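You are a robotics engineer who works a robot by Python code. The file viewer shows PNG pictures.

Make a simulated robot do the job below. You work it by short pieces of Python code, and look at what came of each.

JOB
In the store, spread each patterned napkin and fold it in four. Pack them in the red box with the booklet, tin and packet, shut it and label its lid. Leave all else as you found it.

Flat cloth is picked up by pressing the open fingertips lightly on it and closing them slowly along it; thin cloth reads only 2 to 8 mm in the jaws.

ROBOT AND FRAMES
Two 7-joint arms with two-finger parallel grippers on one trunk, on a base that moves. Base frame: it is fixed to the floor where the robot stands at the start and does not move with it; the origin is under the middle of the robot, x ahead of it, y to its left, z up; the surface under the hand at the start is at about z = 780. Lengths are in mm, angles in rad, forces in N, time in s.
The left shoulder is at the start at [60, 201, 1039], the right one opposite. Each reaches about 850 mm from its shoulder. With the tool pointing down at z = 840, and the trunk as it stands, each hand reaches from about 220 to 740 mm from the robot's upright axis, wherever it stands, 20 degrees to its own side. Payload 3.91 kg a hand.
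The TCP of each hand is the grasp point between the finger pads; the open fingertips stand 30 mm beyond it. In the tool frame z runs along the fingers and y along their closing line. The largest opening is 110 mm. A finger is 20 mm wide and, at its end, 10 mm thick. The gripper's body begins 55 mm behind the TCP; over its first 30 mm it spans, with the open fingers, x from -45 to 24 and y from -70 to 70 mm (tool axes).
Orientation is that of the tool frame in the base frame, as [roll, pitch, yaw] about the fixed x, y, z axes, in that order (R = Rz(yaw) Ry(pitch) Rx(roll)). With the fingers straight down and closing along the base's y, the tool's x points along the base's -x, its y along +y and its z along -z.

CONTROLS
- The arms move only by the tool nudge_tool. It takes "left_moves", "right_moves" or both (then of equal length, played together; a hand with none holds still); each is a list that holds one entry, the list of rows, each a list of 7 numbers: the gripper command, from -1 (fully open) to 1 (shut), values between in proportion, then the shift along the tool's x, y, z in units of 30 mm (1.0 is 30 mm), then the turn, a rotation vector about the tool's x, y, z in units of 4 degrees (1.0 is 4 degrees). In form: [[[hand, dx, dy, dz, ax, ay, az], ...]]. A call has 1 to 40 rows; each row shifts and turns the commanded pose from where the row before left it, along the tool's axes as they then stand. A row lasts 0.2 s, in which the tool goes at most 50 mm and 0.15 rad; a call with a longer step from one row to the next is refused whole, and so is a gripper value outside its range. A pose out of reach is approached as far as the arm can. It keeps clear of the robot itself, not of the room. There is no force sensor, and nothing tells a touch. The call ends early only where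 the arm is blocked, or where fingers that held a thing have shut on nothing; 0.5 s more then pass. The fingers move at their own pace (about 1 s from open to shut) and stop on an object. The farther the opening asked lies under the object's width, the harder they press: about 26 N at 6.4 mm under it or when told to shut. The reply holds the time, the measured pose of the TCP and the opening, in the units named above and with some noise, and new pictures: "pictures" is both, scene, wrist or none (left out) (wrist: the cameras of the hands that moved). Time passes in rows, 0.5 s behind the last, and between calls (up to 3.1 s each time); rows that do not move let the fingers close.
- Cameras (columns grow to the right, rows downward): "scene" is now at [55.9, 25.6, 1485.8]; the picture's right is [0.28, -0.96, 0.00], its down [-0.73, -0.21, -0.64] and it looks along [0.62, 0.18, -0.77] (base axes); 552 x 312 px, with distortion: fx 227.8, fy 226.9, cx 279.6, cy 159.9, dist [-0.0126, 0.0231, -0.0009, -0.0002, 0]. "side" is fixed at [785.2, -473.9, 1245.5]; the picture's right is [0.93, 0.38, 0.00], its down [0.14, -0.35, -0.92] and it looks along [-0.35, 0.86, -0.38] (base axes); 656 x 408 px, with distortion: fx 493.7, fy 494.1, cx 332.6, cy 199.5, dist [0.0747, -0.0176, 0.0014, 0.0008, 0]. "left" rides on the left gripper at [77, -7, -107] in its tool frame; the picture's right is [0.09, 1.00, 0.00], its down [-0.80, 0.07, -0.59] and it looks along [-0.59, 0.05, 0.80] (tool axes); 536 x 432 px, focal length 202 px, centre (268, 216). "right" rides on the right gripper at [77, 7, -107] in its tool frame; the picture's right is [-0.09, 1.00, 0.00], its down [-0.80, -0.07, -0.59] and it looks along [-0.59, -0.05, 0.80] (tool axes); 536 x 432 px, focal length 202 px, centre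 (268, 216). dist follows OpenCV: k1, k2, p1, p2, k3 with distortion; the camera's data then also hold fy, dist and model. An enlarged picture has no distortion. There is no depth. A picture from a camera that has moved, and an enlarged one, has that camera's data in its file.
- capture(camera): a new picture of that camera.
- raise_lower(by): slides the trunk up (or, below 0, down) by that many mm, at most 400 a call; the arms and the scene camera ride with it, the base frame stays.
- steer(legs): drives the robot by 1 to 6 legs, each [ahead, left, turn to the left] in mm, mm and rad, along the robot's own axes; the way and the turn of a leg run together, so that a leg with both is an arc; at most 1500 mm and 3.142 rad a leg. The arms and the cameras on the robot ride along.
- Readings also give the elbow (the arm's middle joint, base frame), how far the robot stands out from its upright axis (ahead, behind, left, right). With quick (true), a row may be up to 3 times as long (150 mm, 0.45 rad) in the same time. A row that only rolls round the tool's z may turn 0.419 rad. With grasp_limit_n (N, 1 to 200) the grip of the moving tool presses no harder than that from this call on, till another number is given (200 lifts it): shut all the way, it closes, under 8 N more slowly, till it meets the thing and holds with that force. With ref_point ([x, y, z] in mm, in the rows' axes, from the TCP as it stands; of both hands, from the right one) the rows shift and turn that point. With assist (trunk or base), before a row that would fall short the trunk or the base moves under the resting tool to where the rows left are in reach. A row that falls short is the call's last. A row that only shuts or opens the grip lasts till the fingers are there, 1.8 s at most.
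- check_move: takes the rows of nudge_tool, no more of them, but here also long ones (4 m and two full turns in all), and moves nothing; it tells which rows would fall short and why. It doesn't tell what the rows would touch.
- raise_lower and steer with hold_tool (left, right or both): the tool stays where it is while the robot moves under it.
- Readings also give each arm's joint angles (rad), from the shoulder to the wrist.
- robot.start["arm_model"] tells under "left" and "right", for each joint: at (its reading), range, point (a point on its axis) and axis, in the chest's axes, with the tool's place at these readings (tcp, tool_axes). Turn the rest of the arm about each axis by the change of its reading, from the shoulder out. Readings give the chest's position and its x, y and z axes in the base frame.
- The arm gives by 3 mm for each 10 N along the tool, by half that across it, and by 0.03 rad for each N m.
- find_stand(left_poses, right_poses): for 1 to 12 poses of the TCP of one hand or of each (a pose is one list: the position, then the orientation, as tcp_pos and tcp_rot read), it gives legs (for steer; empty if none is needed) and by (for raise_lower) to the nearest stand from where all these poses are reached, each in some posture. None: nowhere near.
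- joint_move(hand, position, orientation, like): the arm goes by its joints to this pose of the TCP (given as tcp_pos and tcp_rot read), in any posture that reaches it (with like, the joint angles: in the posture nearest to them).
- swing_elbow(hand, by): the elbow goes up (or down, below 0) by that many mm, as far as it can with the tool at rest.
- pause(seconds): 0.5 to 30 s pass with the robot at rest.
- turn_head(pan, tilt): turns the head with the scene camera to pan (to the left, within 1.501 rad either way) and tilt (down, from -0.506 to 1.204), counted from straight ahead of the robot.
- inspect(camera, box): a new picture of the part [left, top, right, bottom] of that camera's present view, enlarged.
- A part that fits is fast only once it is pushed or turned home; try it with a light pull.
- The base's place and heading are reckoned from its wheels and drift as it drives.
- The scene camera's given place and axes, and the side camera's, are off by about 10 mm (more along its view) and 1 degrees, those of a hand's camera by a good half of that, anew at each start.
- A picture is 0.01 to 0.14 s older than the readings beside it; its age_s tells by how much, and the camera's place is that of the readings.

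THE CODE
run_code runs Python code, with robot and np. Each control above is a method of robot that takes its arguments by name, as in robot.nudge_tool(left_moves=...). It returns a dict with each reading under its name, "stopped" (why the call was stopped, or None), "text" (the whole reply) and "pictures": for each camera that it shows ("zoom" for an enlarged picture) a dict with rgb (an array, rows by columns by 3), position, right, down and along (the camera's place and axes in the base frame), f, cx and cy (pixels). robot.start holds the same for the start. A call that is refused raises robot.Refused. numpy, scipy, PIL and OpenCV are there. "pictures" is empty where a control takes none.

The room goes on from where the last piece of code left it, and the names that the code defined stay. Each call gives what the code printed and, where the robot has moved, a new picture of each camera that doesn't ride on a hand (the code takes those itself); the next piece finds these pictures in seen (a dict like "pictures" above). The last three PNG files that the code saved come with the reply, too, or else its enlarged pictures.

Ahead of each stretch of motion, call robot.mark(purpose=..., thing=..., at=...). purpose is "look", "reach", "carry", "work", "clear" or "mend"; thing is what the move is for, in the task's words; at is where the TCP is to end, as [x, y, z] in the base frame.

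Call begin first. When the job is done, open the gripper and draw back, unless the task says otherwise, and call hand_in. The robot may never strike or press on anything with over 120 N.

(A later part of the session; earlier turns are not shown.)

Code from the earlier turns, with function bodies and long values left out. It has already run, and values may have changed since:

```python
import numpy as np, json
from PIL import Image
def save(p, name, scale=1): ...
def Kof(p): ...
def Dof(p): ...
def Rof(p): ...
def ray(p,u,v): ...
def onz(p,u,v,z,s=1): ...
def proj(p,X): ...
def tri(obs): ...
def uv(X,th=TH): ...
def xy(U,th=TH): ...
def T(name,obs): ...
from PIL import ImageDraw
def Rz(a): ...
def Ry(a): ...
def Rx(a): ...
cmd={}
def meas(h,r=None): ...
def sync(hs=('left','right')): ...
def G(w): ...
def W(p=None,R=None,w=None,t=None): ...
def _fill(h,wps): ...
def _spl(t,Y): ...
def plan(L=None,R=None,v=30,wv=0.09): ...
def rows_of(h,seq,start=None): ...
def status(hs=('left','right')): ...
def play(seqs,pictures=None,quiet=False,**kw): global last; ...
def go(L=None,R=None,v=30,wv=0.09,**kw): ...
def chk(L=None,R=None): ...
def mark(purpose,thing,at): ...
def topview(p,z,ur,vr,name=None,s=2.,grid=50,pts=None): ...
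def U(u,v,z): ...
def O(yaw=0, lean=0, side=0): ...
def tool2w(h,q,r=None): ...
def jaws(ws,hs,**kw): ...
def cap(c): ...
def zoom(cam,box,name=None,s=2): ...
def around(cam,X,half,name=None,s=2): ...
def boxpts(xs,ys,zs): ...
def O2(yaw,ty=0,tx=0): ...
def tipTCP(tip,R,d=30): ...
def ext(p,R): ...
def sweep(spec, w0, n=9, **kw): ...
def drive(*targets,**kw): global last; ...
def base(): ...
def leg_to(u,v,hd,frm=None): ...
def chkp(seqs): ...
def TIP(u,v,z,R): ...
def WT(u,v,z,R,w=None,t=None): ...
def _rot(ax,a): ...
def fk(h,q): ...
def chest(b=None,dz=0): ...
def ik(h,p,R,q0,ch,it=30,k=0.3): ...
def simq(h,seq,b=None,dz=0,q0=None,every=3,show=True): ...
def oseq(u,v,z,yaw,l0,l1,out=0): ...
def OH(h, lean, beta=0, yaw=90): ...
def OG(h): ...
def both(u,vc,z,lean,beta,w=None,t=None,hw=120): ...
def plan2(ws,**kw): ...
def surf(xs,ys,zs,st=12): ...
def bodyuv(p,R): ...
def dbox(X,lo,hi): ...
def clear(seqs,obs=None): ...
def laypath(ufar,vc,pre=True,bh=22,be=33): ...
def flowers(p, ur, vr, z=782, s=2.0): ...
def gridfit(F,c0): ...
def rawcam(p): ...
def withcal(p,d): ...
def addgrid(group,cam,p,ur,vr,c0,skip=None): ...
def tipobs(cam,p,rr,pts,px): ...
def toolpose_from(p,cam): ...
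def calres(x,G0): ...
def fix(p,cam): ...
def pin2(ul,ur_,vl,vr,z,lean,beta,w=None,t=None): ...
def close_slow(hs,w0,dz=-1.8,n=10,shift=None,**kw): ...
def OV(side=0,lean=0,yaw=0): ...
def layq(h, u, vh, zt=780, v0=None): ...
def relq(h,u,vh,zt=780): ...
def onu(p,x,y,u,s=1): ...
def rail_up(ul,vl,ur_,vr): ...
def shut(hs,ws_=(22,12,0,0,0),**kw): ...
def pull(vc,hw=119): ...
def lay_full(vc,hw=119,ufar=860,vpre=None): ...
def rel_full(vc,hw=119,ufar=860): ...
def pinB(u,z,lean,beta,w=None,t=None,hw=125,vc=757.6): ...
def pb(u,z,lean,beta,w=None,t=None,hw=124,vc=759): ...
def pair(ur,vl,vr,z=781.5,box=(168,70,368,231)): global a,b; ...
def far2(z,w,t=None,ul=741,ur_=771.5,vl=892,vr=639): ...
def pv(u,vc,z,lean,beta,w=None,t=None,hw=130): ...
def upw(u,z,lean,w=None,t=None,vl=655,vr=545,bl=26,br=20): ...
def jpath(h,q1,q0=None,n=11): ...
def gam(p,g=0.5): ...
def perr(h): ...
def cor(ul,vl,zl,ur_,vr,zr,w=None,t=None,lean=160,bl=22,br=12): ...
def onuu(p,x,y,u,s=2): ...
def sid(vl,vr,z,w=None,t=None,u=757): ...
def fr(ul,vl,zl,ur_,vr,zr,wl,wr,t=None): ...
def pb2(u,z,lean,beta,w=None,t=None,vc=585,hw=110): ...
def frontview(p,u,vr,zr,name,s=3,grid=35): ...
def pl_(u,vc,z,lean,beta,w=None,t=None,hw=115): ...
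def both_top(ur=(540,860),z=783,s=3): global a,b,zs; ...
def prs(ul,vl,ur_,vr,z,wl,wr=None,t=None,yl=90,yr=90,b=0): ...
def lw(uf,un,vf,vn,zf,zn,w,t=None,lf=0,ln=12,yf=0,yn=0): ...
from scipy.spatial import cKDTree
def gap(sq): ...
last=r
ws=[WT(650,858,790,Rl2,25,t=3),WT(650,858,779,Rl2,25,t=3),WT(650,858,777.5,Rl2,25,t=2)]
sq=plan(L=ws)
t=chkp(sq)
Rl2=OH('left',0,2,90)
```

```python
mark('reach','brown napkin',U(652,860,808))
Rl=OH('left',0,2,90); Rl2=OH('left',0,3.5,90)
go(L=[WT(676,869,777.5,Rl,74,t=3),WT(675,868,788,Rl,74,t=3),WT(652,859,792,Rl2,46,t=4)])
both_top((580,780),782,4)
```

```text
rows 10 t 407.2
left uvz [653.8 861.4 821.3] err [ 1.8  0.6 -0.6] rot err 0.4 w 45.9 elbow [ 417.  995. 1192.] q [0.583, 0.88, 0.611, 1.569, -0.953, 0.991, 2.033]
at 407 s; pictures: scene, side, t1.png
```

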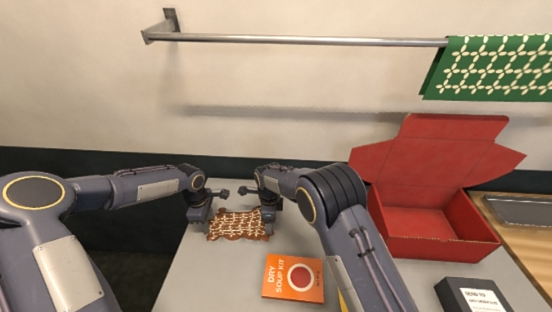

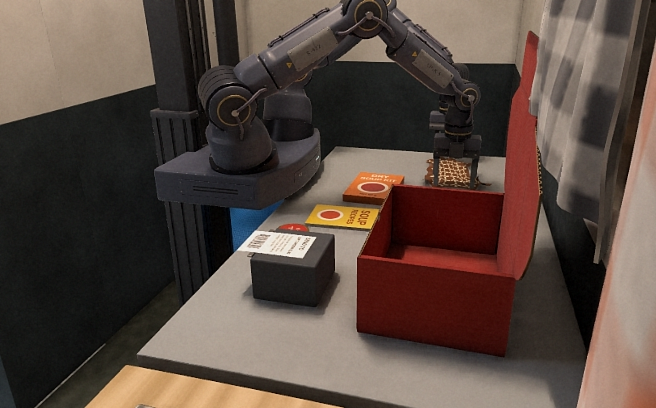

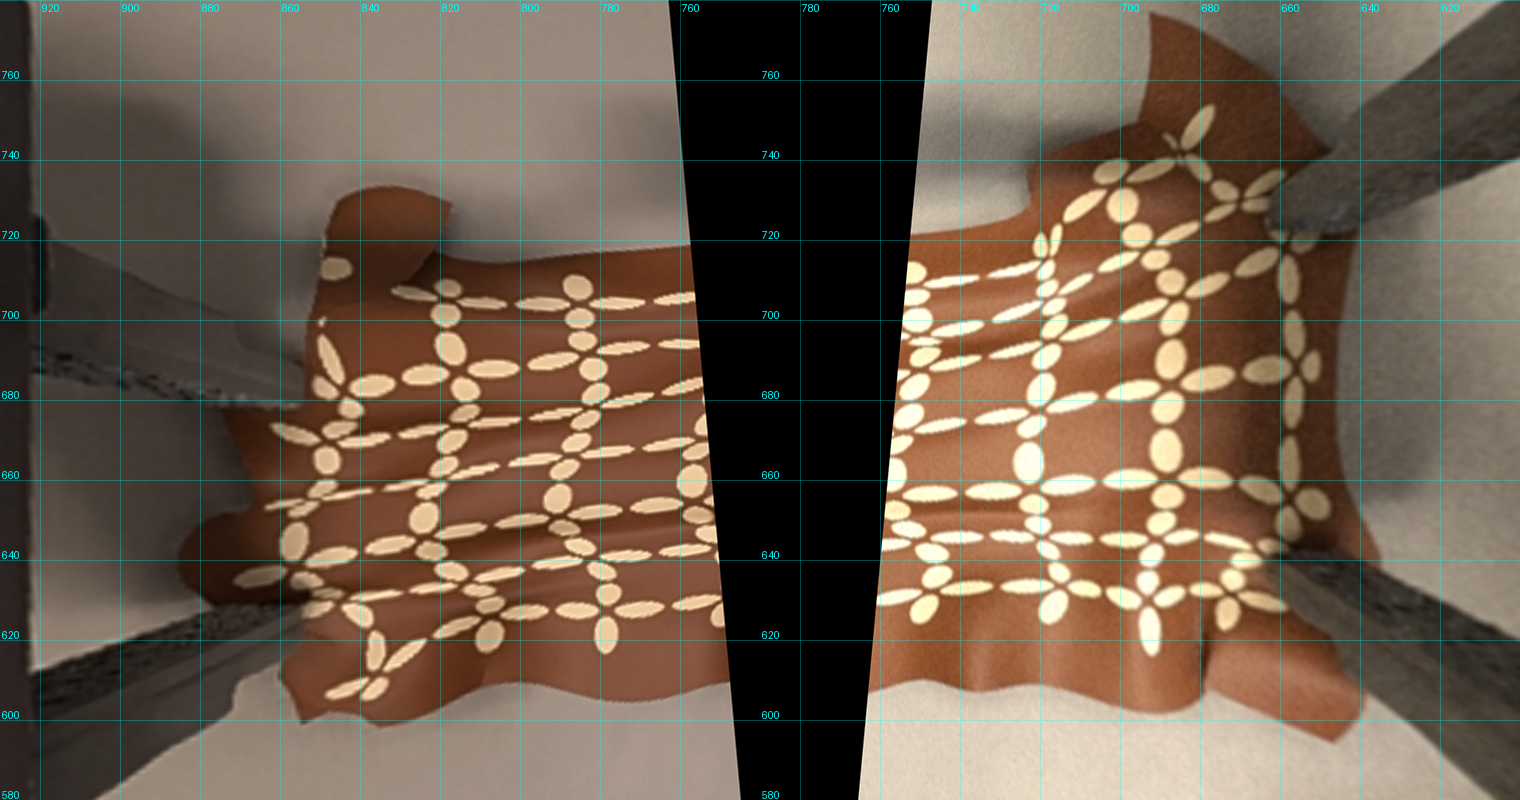

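```python
Ra=OH('left',0,3.5,74); Rb=OH('left',0,2.5,80); Rr=OH('right',0,1,90)
ws=[WT(655,849,790,Ra,28,t=4),WT(655,849,779,Ra,28,t=3),WT(655,849,774.3,Ra,28,t=3)]
wr=[WT(680,650,777.5,Rr,80,t=4),WT(680,650,777,Rr,80,t=3),WT(680,650,775.3,Rr,80,t=3)]
sq=plan(L=ws,R=wr); print(gap(sq)); t=chkp(sq)
if 'every row' in t and gap(sq).min()>10:
    mark('mend','brown napkin',U(667,859,805))
    play(sq)
    go(L=[WT(667,859,774.3,Rb,52,t=10)])
    both_top((580,780),782,4)
```

```text
[18. 13.  9.  7.  6.  6.  8.  7.  7.  6.]
10 rows: every row is in reach
at 407 s; pictures: scene, side
```

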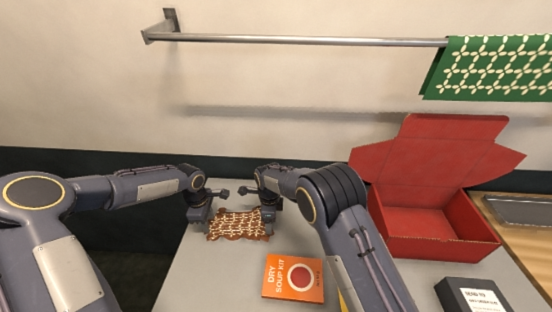

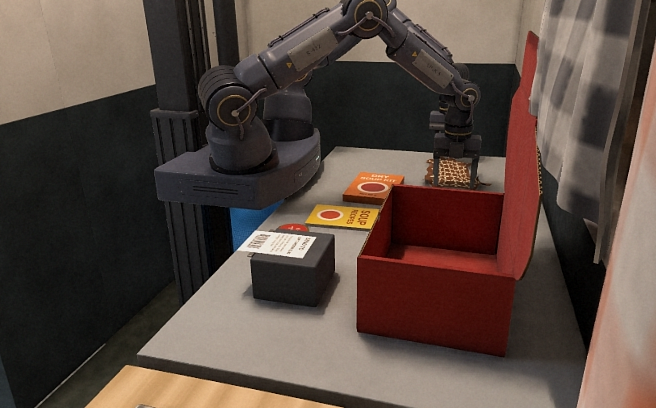

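```python
Ra=OH('left',0,4.5,64); Rb=OH('left',0,3,76)
ws=[WT(655,851,790,Ra,29,t=5),WT(655,851,779,Ra,29,t=3),WT(655,851,774.5,Ra,29,t=3)]
wr=[WT(680,650,777.5,Rr,80,t=5),WT(680,650,777,Rr,80,t=3),WT(680,650,775.3,Rr,80,t=3)]
sq=plan(L=ws,R=wr); print(gap(sq)); t=chkp(sq)
if 'every row' in t and gap(sq).min()>10:
    mark('mend','brown napkin',U(667,861,805))
    play(sq)
    go(L=[WT(667,861,774.3,Rb,52,t=10)])
    both_top((580,780),782,4)
```

```text
[19. 16. 14. 18. 23. 23. 23. 23. 23. 23. 23. 23.]
12 rows: every row is in reach
rows 12 t 409.7
left uvz [657.  853.9 811.6] err [2.  0.6 7.2] rot err 0.7 w 28.3 elbow [ 423. 1004. 1172.] q [0.614, 0.941, 0.677, 1.545, -1.009, 1.025, 1.606]
right uvz [682.7 650.9 811.6] err [2.7 1.4 6.3] rot err 0.2 w 78.7 elbow [ 460.  524. 1200.] q [-0.62, 1.26, -0.309, 1.122, 0.007, 0.932, 2.059]
rows 10 t 412.0
left uvz [670.  860.5 811.1] err [ 3.  -2.1  6.8] rot err 0.5 w 52.4 elbow [ 431.  997. 1170.] q [0.585, 0.956, 0.648, 1.484, -0.998, 1.042, 1.784]
at 412 s; pictures: scene, side, t1.png
```

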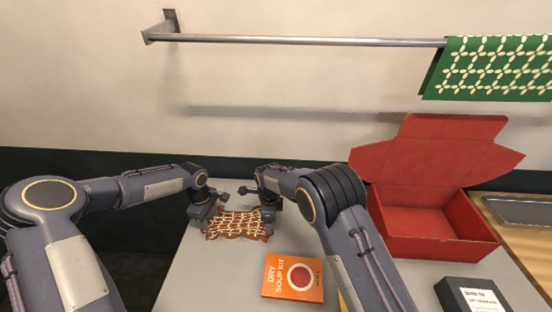

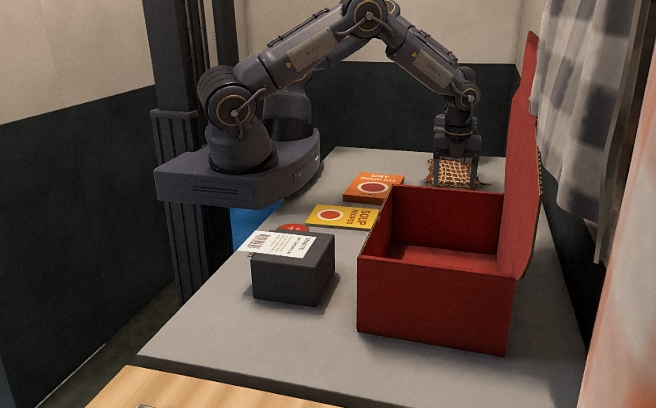

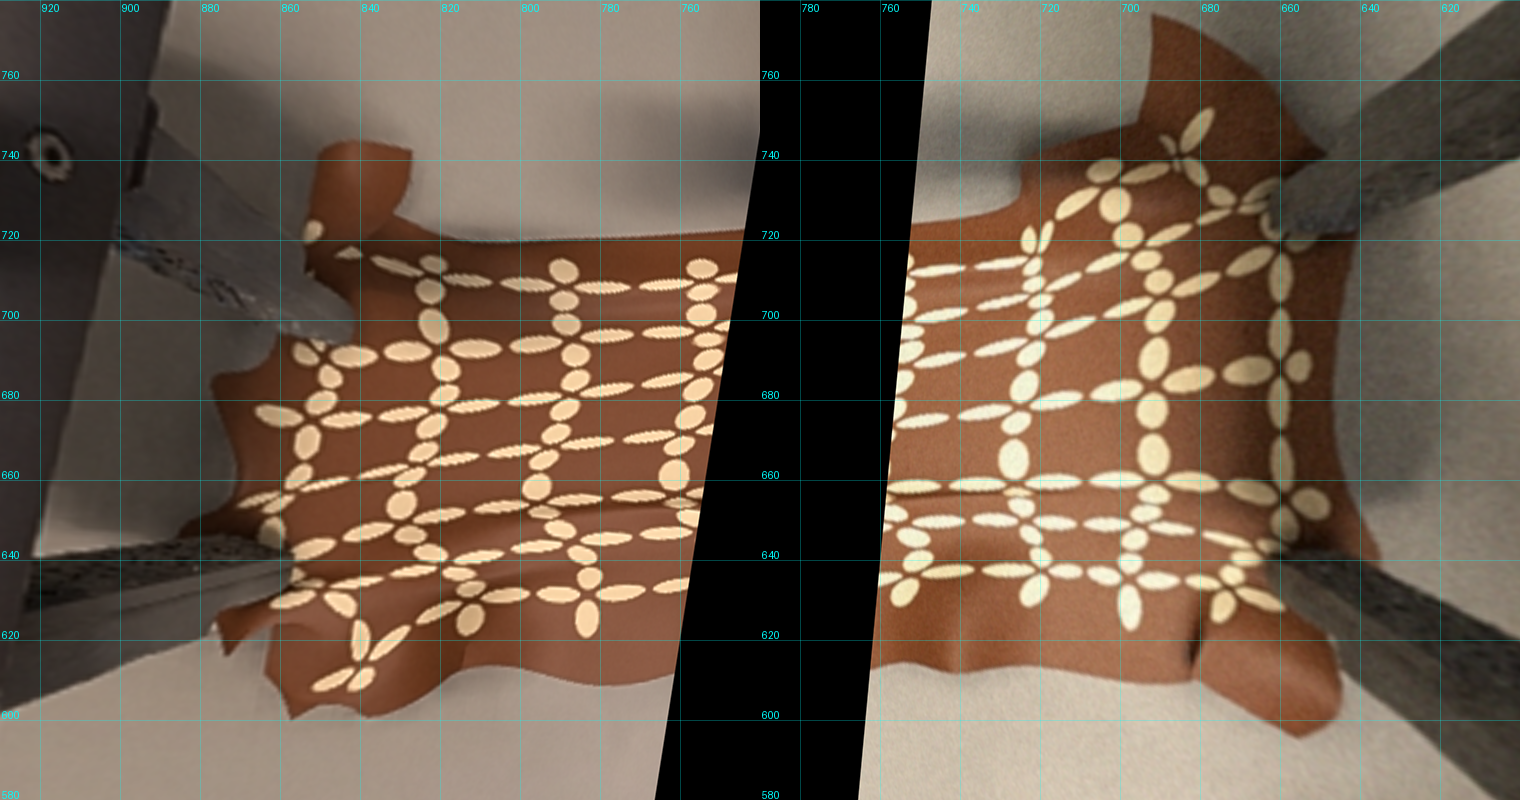

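```python
mark('reach','brown napkin',U(668,860,810))
Rb=OH('left',0,3.5,80)
go(L=[WT(664,859,779.8,Rb,52,t=4)],R=[WT(681,651,780,Rr,79,t=4)],quiet=True)
def close2(w0,w1,dz=0,n=10):
    seqs={}
    for h in w0:
        p,R=cmd[h]; seqs[h]=[(p+[0,0,dz*(i+1)/n+(0.03 if i%2 else 0)],R,G(w)) for i,w in enumerate(np.linspace(w0[h],w1[h],n+1)[1:])]
    return play(seqs)
close2({'left':52,'right':79},{'left':24,'right':42},dz=-0.5,n=7)
both_top((580,780),782,4)
zs=around('scene',U(670,770,790),68,'z1.png',2)
```

```text
rows 7 t 418.5
left uvz [665.8 861.4 811.2] err [1.8 0.5 2. ] rot err 0.5 w 22.7 elbow [ 428.  997. 1175.] q [0.586, 0.937, 0.634, 1.51, -0.984, 1.019, 1.852]
right uvz [683.5 651.3 811.6] err [2.5 0.8 2.1] rot err 0.2 w 40.3 elbow [ 459.  524. 1200.] q [-0.621, 1.26, -0.311, 1.121, 0.005, 0.935, 2.059]
at 419 s; pictures: scene, side, t1.png, z1.png
```

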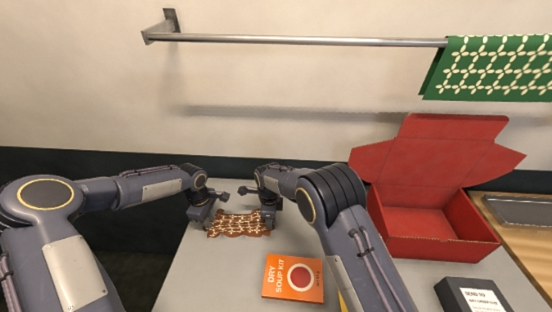

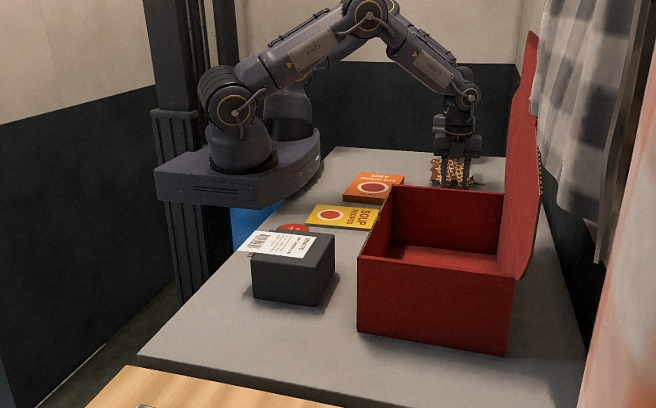

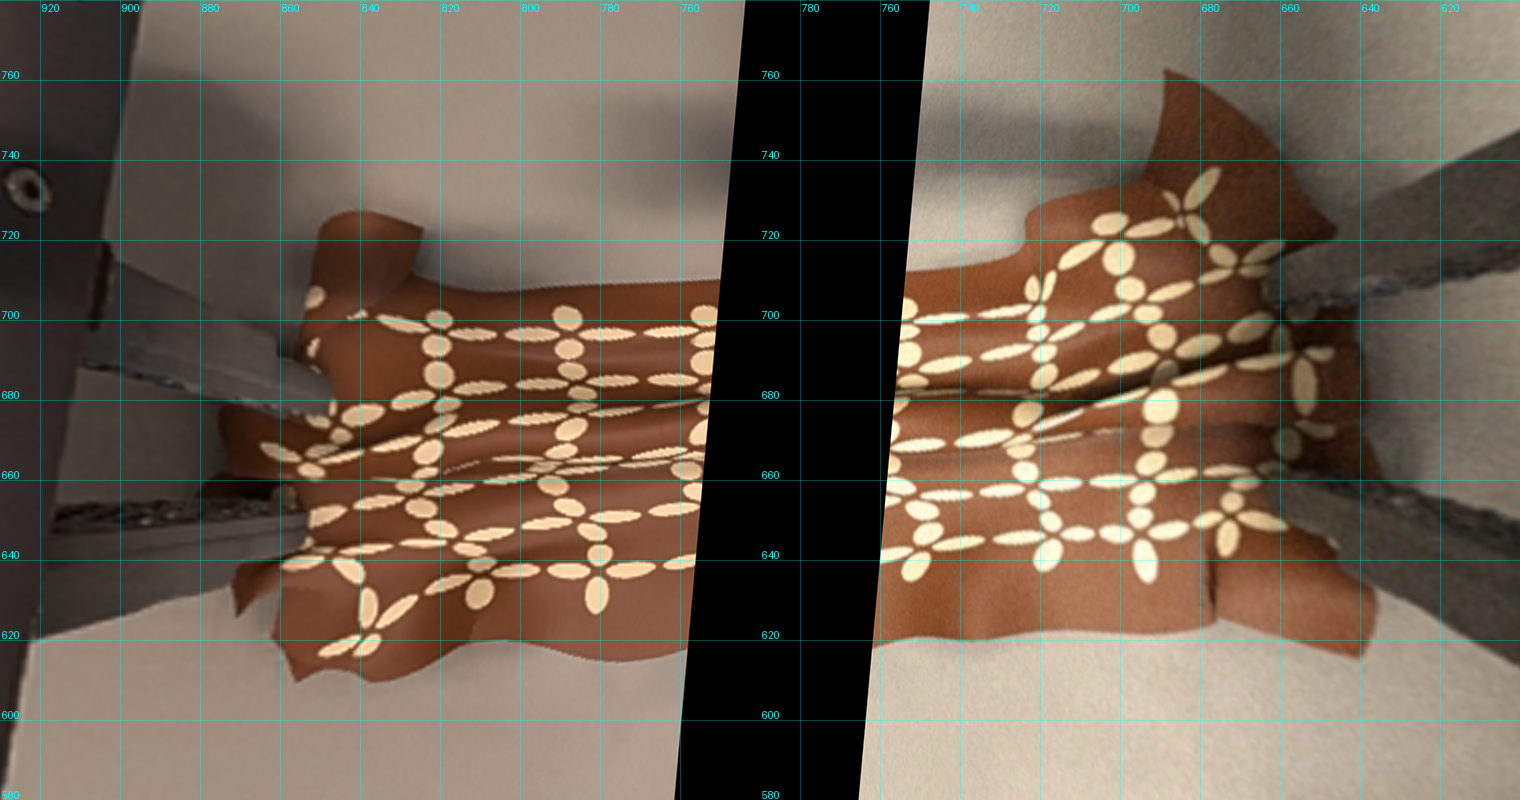

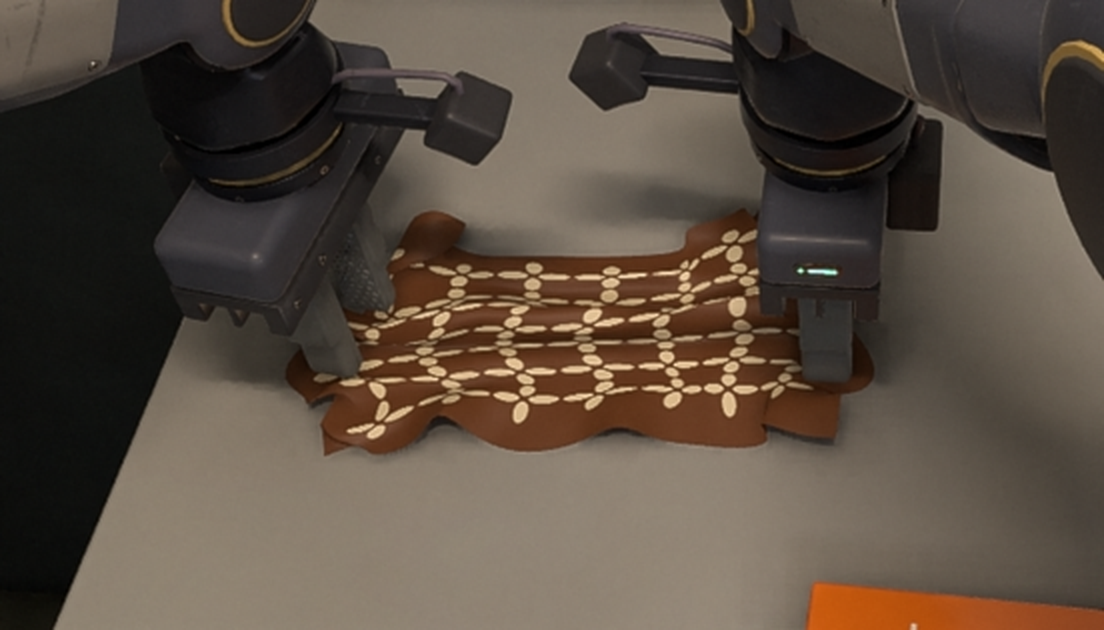

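```python
seqs={}
for h,w0 in (('left',24),('right',42)):
    p,R=cmd[h]; ws_=list(np.linspace(w0,9,5)[1:])+[0]
    seqs[h]=[(p+[0,0,0.3*(i+1)],R,G(w)) for i,w in enumerate(ws_)]
play(seqs)
wl,wr=[last[h]['opening'] if h in last and 'opening' in last[h] else None for h in ('left','right')] if False else (None,None)
print([k for k in last.keys()])
```

```text
rows 5 t 425.8
left uvz [666.5 861.2 811.2] err [2.5 0.4 0.5] rot err 0.4 w 2.2 elbow [ 428.  997. 1176.] q [0.585, 0.935, 0.632, 1.51, -0.983, 1.016, 1.85]
right uvz [683.3 651.1 811.6] err [2.3 0.7 0.6] rot err 0.1 w 2.0 elbow [ 459.  524. 1201.] q [-0.623, 1.258, -0.311, 1.127, 0.007, 0.93, 2.063]
['stopped', 'text', 'time_s', 'left_tcp_pos', 'left_tcp_rot', 'left_grip_width', 'left_joint angles', 'left_elbow', 'right_tcp_pos', 'right_tcp_rot', 'right_grip_width', 'right_joint angles', 'right_elbow', "left joints allow a turn about the tool's z of", "right joints allow a turn about the tool's z of", 'trunk travel left (down, up)', 'robot x, y, heading', 'stands out', 'chest position', 'chest axes', 'head pan, tilt', 'pictures']
at 426 s; pictures: scene, side
```

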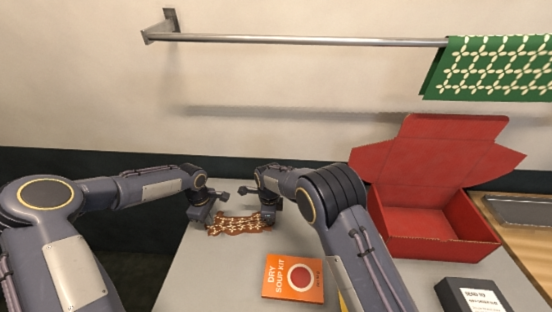

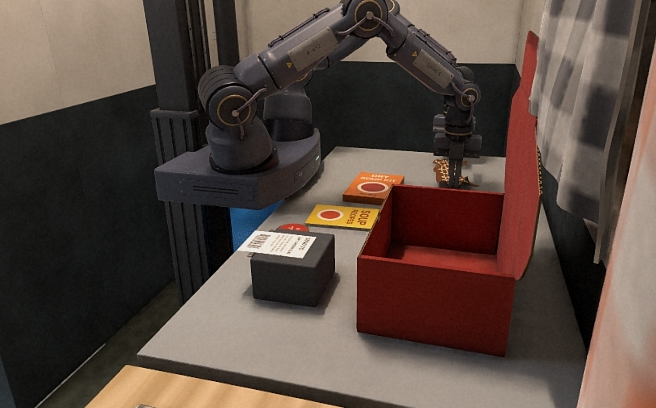

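```python
ws=[pin2(664,672,862,650,830,3,6,0),pin2(640,640,862,650,930,12,18,0),pin2(610,610,862,650,1000,20,25,0)]
sq=plan2(ws); print(gap(sq)); t=chkp(sq); clear(sq)
if 'every row' in t:
    mark('carry','brown napkin',U(600,862,1025)); play(sq)
    zs=around('scene',U(610,756,970),90,'z1.png',2)
    zd=around('side',U(610,756,970),90,'z2.png',1)
    a=cap('left'); b=cap('right'); Image.fromarray(np.hstack([a['rgb'],b['rgb']]).astype(np.uint8)).save('z3.png')
```

```text
[ 22.  35.  48.  63.  78.  93. 108. 124. 132.]
9 rows: every row is in reach
  left clearance {}
  right clearance {}
rows 9 t 428.6
left uvz [ 601.8  875.  1025.1] err [ 1.1  0.3 -0.4] rot err 0.3 w 2.2 elbow [ 241. 1022. 1279.] q [1.285, 0.44, 1.276, 1.77, -0.356, 0.942, 1.501]
right uvz [ 602.6  638.  1024.8] err [ 1.9  0.7 -0.7] rot err 0.1 w 2.0 elbow [ 322.  383. 1352.] q [-0.705, 0.506, -0.192, 1.773, 0.038, 0.543, 1.953]
at 429 s; pictures: scene, side, z1.png, z2.png, z3.png
```

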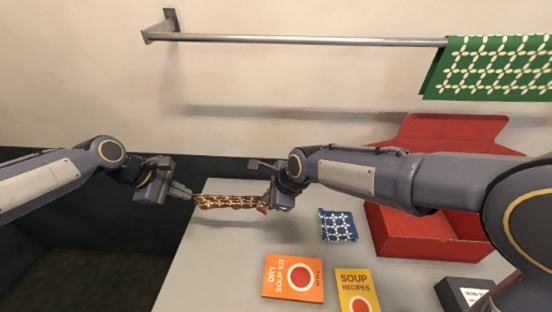

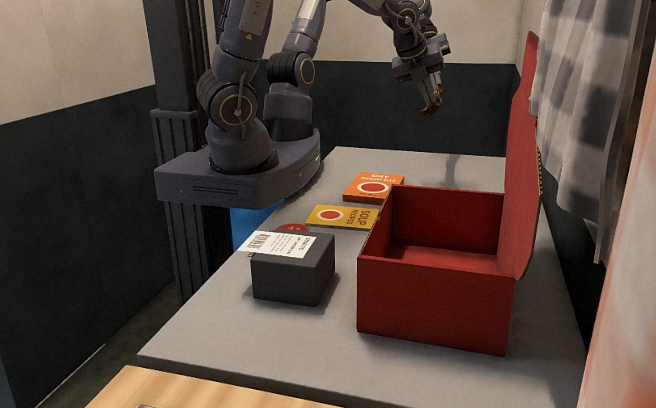

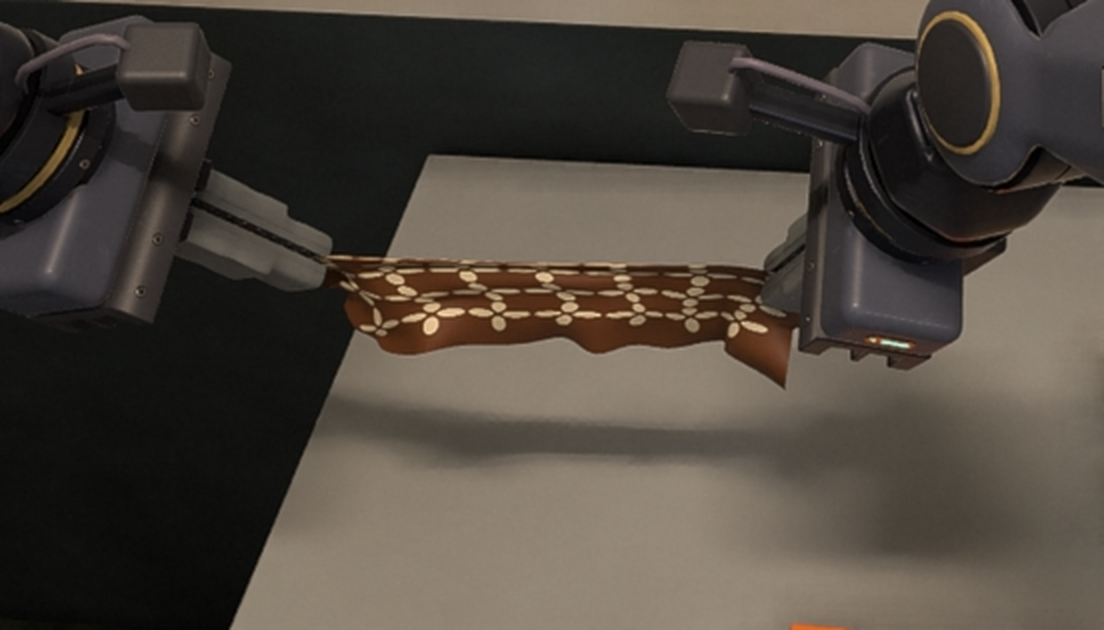

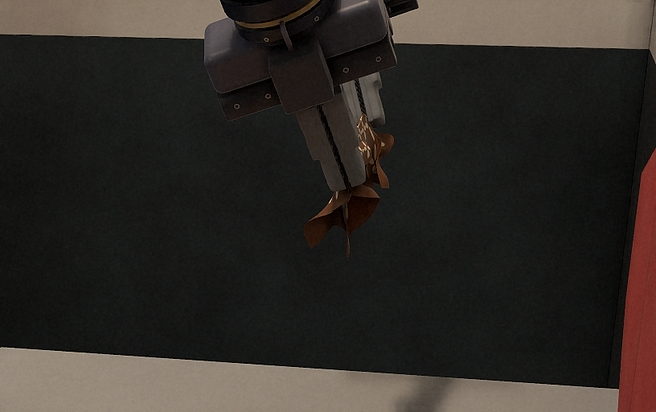

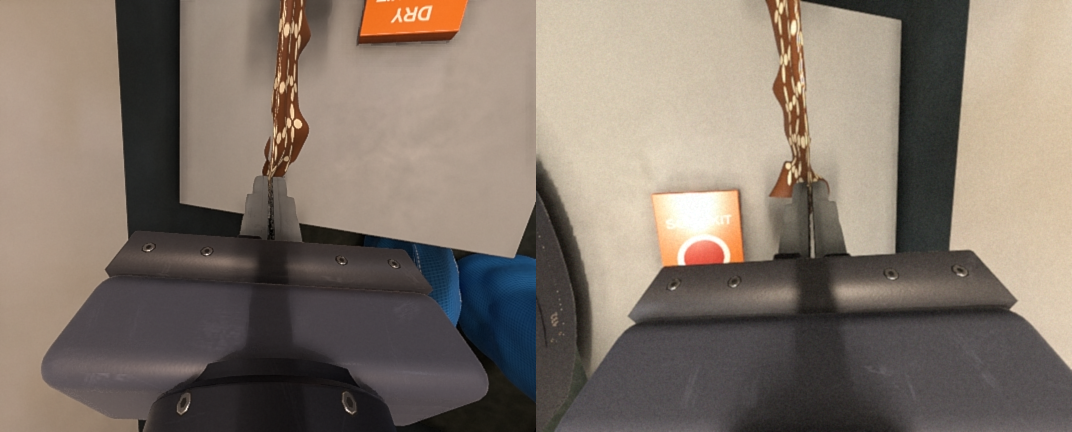

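```python
def shake(offs,**kw):
    seqs={h:[(cmd[h][0]+U(*o)-U(0,0,0),cmd[h][1],G(0)) for o in offs] for h in ('left','right')}
    return play(seqs,quick=True,**kw)
mark('mend','brown napkin',U(600,850,1025))
play(plan2([pin2(610,610,850,662,1000,20,25,0)]),quiet=True)
shake([(0,0,70),(0,0,-75),(0,0,70),(0,0,-75),(0,0,70),(0,0,-75),(0,0,70),(0,0,0),(0,0,0)])
zs=around('scene',U(610,756,970),90,'z1.png',2)
zd=around('side',U(610,756,970),90,'z2.png',1)
```

```text
rows 9 t 432.3
left uvz [ 602.   863.2 1024.5] err [ 1.3  0.5 -1. ] rot err 0.1 w 2.2 elbow [ 243. 1019. 1281.] q [1.262, 0.429, 1.267, 1.791, -0.354, 0.915, 1.527]
right uvz [ 602.7  649.3 1024.8] err [ 2.   0.  -0.7] rot err 0.1 w 2.0 elbow [ 323.  394. 1353.] q [-0.75, 0.531, -0.223, 1.756, 0.063, 0.543, 1.958]
at 433 s; pictures: scene, side, z1.png, z2.png
```

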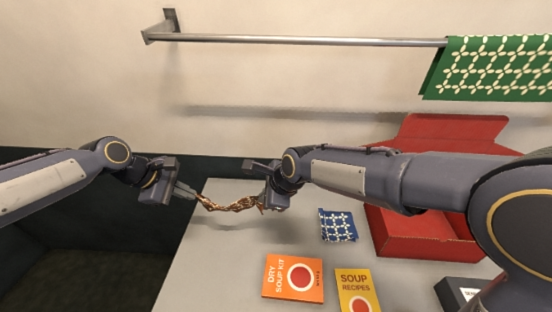

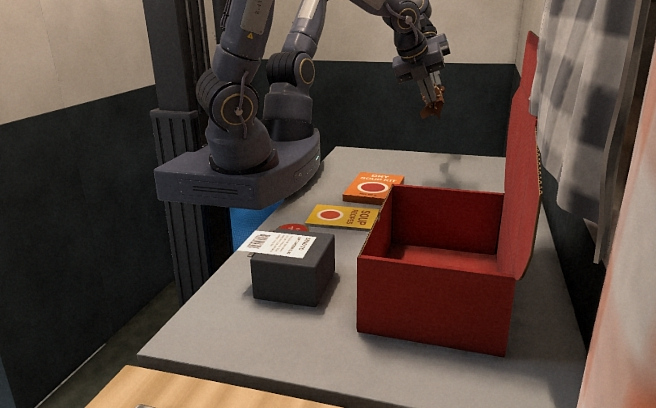

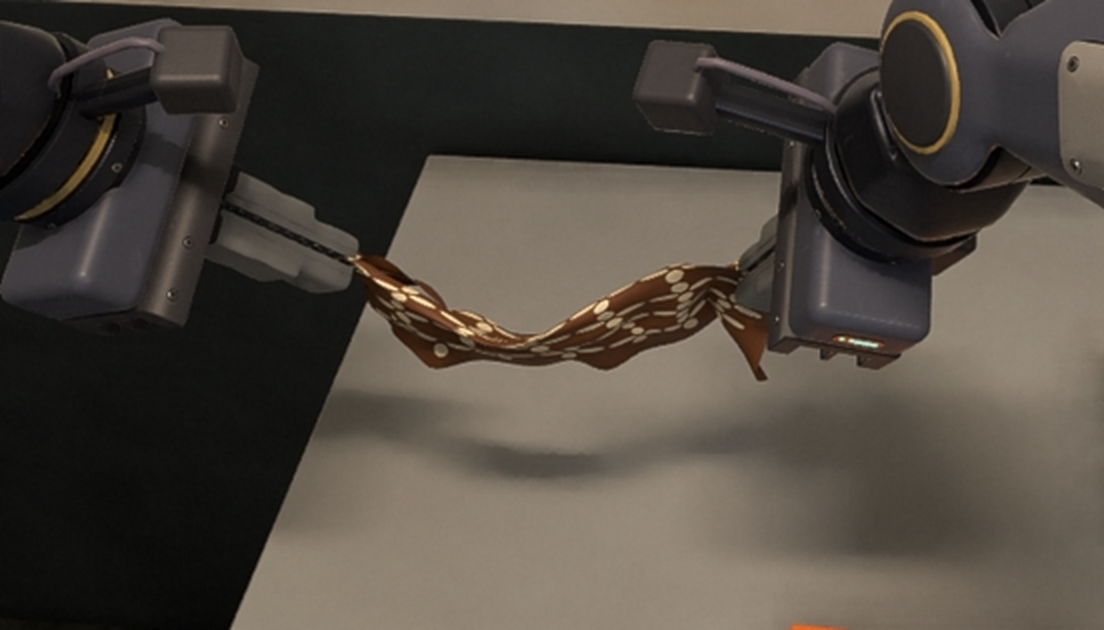

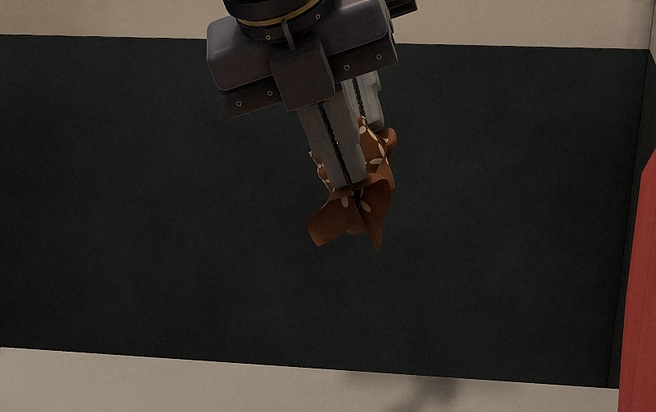

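```python
zb_=around('scene',U(680,410,790),46,'z1.png',2)
za=zoom('left',[168,20,368,181],'z2.png',2)
zb=zoom('right',[168,20,368,181],'z3.png',2)
```

```text
at 433 s; pictures: z1.png, z2.png, z3.png
```

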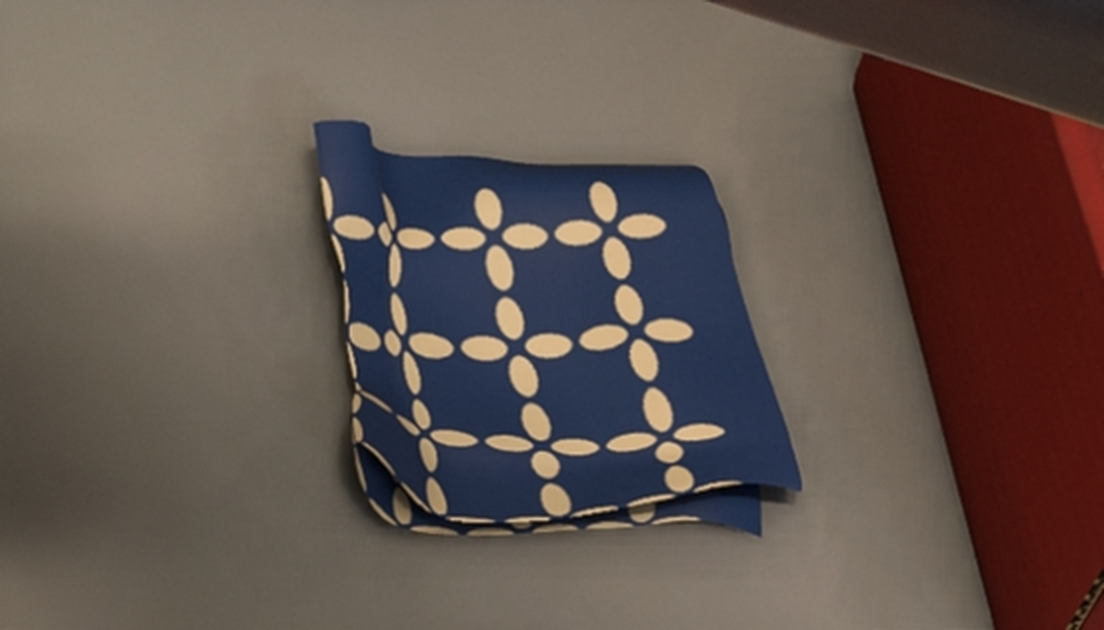

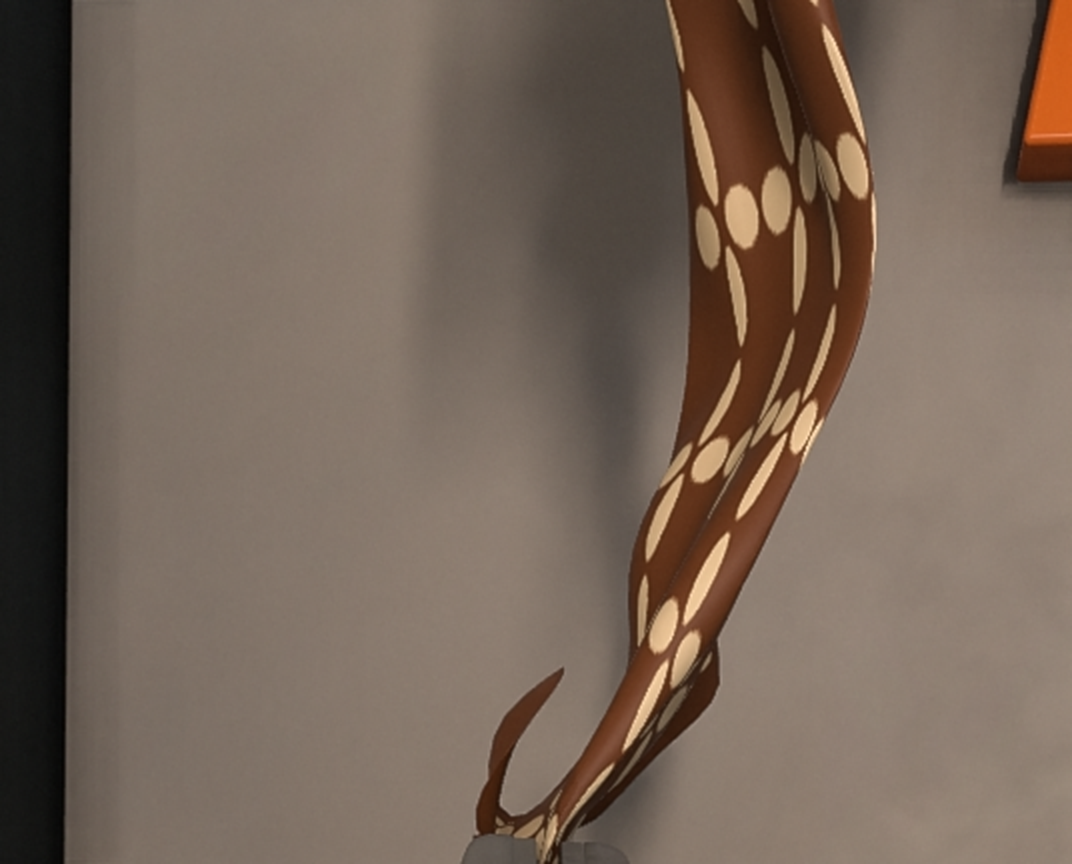

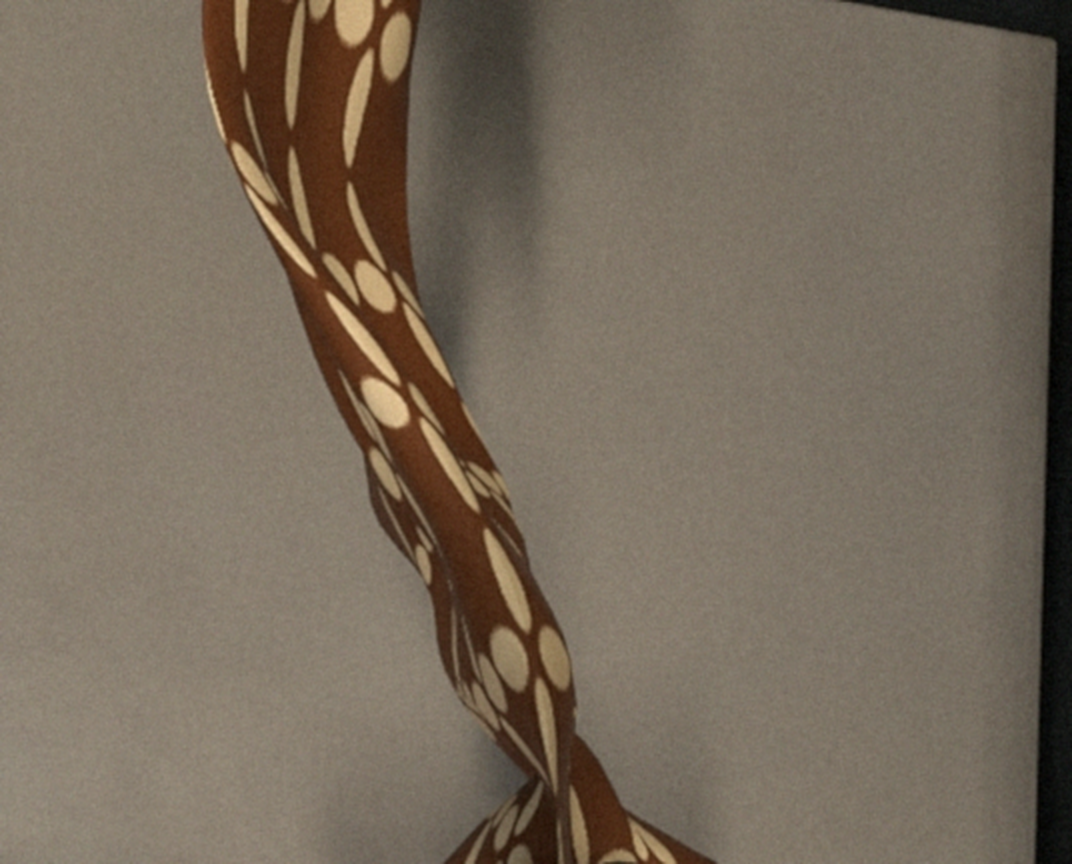

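```python
ws=[pin2(640,640,872,668,930,10,14,0),pin2(680,680,876,668,845,0,5,0,t=3)]
sq=plan2(ws); print(gap(sq)); t=chkp(sq); clear(sq)
if 'every row' in t and gap(sq).min()>15:
    mark('mend','brown napkin',U(680,878,875)); play(sq)
    zs=around('scene',U(680,772,830),68,'z1.png',2)
    zd=around('side',U(680,772,830),70,'z2.png',1)
    both_top((600,760),825,4)
```

```text
[102.  88.  72.  59.  45.  34.  30.]
7 rows: every row is in reach
  left clearance {}
  right clearance {}
rows 7 t 434.7
left uvz [680.9 879.3 874.1] err [ 0.9  0.7 -0.8] rot err 0.2 w 2.2 elbow [ 409.  997. 1201.] q [0.597, 0.841, 0.686, 1.426, -0.855, 1.14, 1.897]
right uvz [682.1 665.4 874.2] err [ 2.1 -0.  -0.7] rot err 0.1 w 2.0 elbow [ 444.  509. 1233.] q [-0.641, 1.143, -0.278, 1.129, 0.026, 1.011, 2.056]
at 435 s; pictures: scene, side, z1.png, z2.png, t1.png
```

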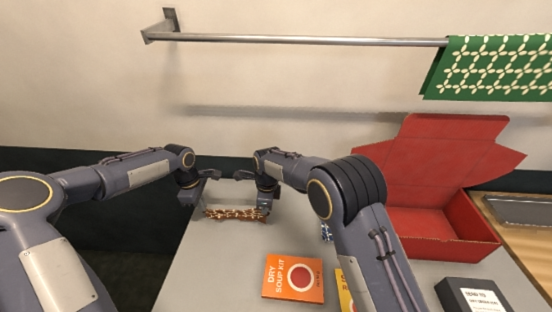

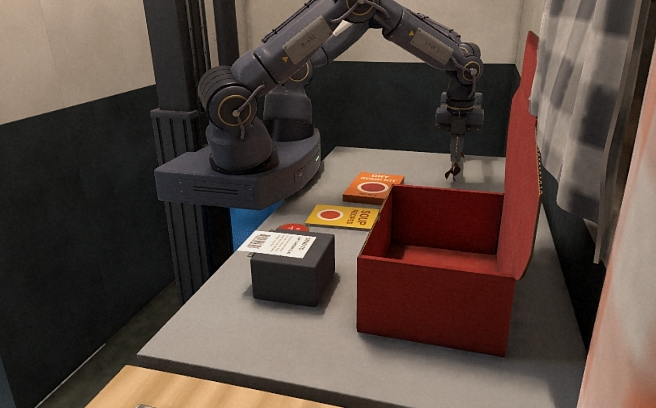

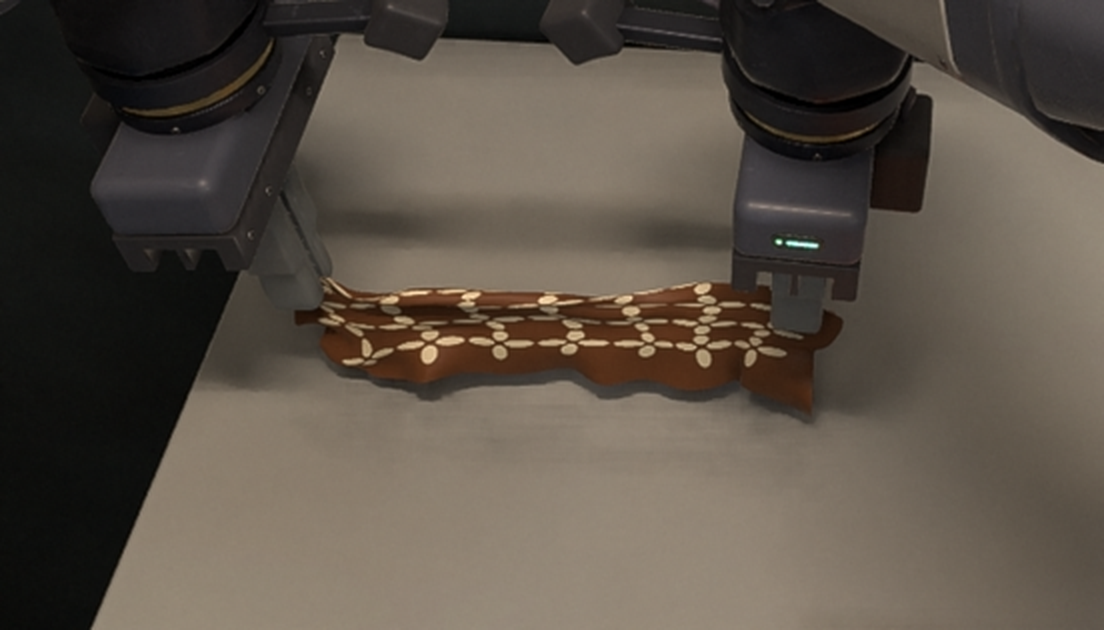

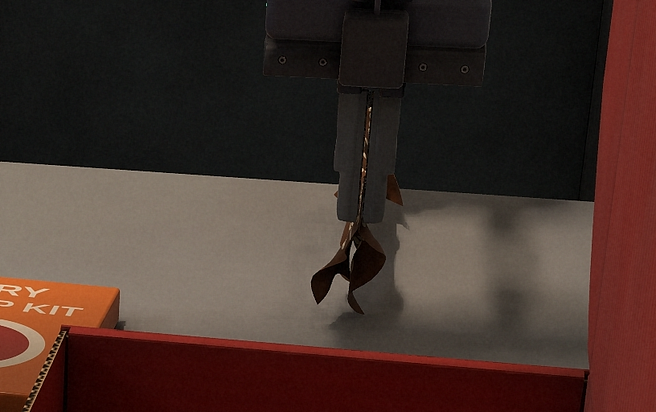

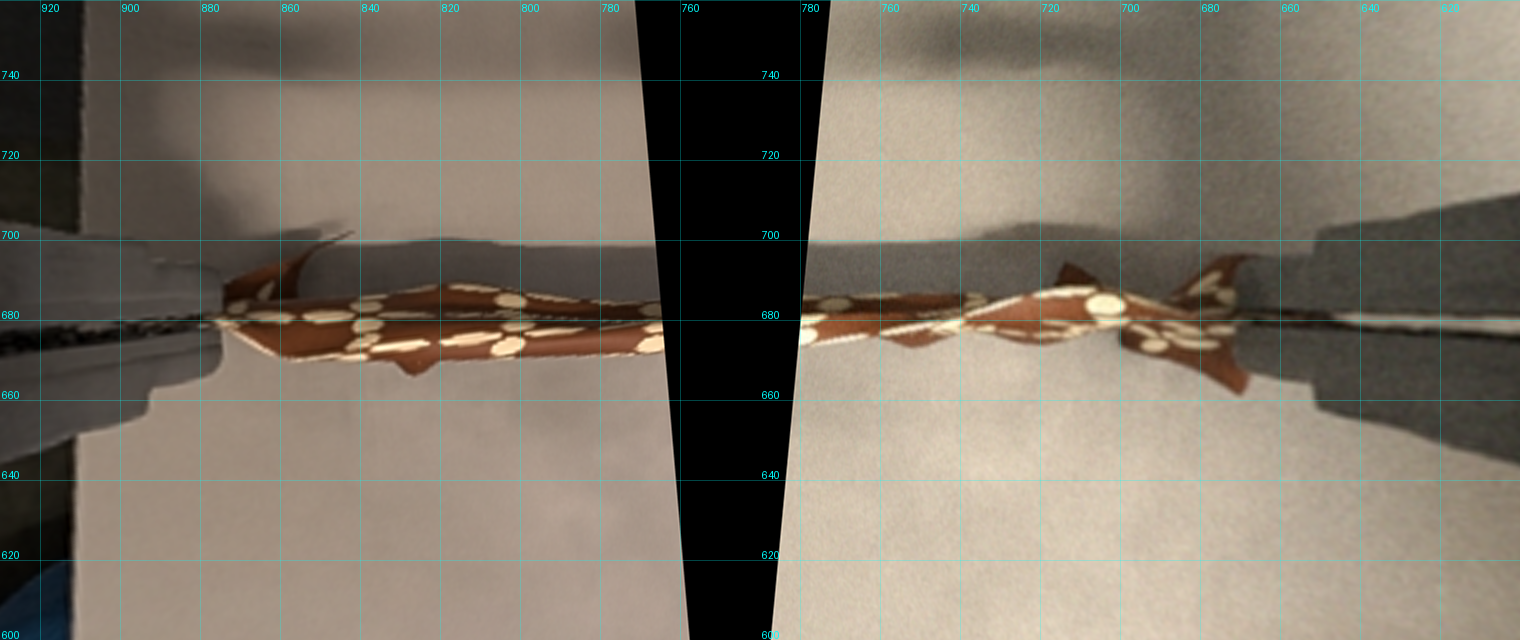

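```python
import scipy.sparse as sp, scipy.sparse.linalg as spl, time
from scipy.optimize import minimize
class Net:
    def __init__(s,kind,su,sv,y=0.05,mu=0.01,n=13,wd=1.,wb=0.,floor=0.35):
        s.n=n; p=280/(n-1); s.p=p; I=lambda i,j:i*n+j; E=[];Wt=[]
        for i in range(n):
            for j in range(n):
                if i<n-1: E.append((I(i,j),I(i+1,j))); Wt.append(1)
                if j<n-1: E.append((I(i,j),I(i,j+1))); Wt.append(1)
                if i<n-1 and j<n-1:
                    d1=kind in('one','both') or (kind=='alt' and (i+j)%2==0); d2=kind=='both' or (kind=='alt' and (i+j)%2==1)
                    if d1: E.append((I(i,j),I(i+1,j+1))); Wt.append(wd)
                    if d2: E.append((I(i+1,j),I(i,j+1))); Wt.append(wd)
                if wb and i<n-2: E.append((I(i,j),I(i+2,j))); Wt.append(wb)
                if wb and j<n-2: E.append((I(i,j),I(i,j+2))); Wt.append(wb)
        s.E=np.array(E); s.w=np.array(Wt,float); g=np.array([(i*p-140,j*p-140) for i in range(n) for j in range(n)])
        s.L=np.linalg.norm(g[s.E[:,0]]-g[s.E[:,1]],axis=1); s.x=g*[su,sv]+np.random.RandomState(0).randn(n*n,2)*0.1; s.l0=np.minimum(s.len(s.x),s.L); s.y=y; s.mu=mu; s.floor=floor
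        m=len(E); s.D=sp.csr_matrix((np.r_[np.ones(m),-np.ones(m)],(np.r_[np.arange(m),np.arange(m)],np.r_[s.E[:,0],s.E[:,1]])),shape=(m,n*n))
    def len(s,x): return np.linalg.norm(x[s.E[:,0]]-x[s.E[:,1]],axis=1)
    def step(s,pins):
        x0=s.x.copy(); idx=[k for k in pins]; tgt=np.array([pins[k] for k in pins]).reshape(-1,2); Y=s.y*s.L
        def f(z):
            x=z.reshape(-1,2); d=s.D@x; l=np.linalg.norm(d,axis=1)+1e-9
            l0=np.clip(np.clip(s.l0,l-Y,l+Y),s.floor*s.L,s.L); e=l-l0; o=np.maximum(0,l-s.L)
            En=(s.w*(0.5*e*e/Y+np.abs(l0-s.l0))).sum()+(5*o*o).sum(); F=s.w*e/Y+10*o
            g=s.D.T@(d*(F/l)[:,None]); r=x-x0; q=np.sqrt((r*r).sum(1)+0.01); En+=s.mu*q.sum(); g+=s.mu*r/q[:,None]
            if idx: r=x[idx]-tgt; En+=25*(r*r).sum(); g[idx]+=50*r
            return En,g.ravel()
        r=minimize(f,x0.ravel(),jac=True,method='L-BFGS-B',options=dict(maxiter=400)); s.x=r.x.reshape(-1,2); l=s.len(s.x)
        s.l0=np.clip(np.clip(s.l0,l-Y,l+Y),s.floor*s.L,s.L)
    def pull(s,nodes,tg,N=20,rel=True):
        ks=[i*s.n+j for i,j in nodes]; a=s.x[ks].copy(); tg=np.array(tg,float)
        for t in np.linspace(0,1,N+1)[1:]: s.step(dict(zip(ks,a+(tg-a)*t)))
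        if rel: s.step({})
    def P(s,i,j): return s.x[i*s.n+j]
    def area(s):
        X=s.x.reshape(s.n,s.n,2); a=X[1:,1:]-X[:-1,:-1]; b=X[:-1,1:]-X[1:,:-1]; return float((a[...,0]*b[...,1]-a[...,1]*b[...,0]).sum()/2/280**2)
    def img(s,txt=''):
        im=Image.new('RGB',(340,340),'white'); d=ImageDraw.Draw(im); X=s.x.reshape(s.n,s.n,2); X=X-X.mean((0,1))
        for k in range(s.n):
            d.line([(170-q[1],170-q[0]) for q in X[k]],fill='brown'); d.line([(170-q[1],170-q[0]) for q in X[:,k]],fill='brown')
        d.text((3,3),txt+' %.2f'%s.area(),fill='black'); return np.array(im)
t_=time.time(); rows=[]
for kind,kw in (('one',{}),('both',{}),('both',dict(wd=3.)),('one',dict(wb=3.))):
    N_=Net(kind,0.7,0.75,**kw); r=[]
    N_.pull([(4,0),(8,0),(4,12),(8,12)],[(-34,-138),(34,-138),(-34,138),(34,138)]); r.append(N_.img(kind+str(kw)+' waist'))
    N_.pull([(0,9),(12,9)],[N_.P(0,9)-[8,0],N_.P(12,9)+[35,0]]); r.append(N_.img('c6'))
    rows.append(np.vstack(r))
Image.fromarray(np.hstack(rows)).save('s1.png'); print(time.time()-t_)
```

```text
10.124898195266724
at 435 s; pictures: s1.png
```

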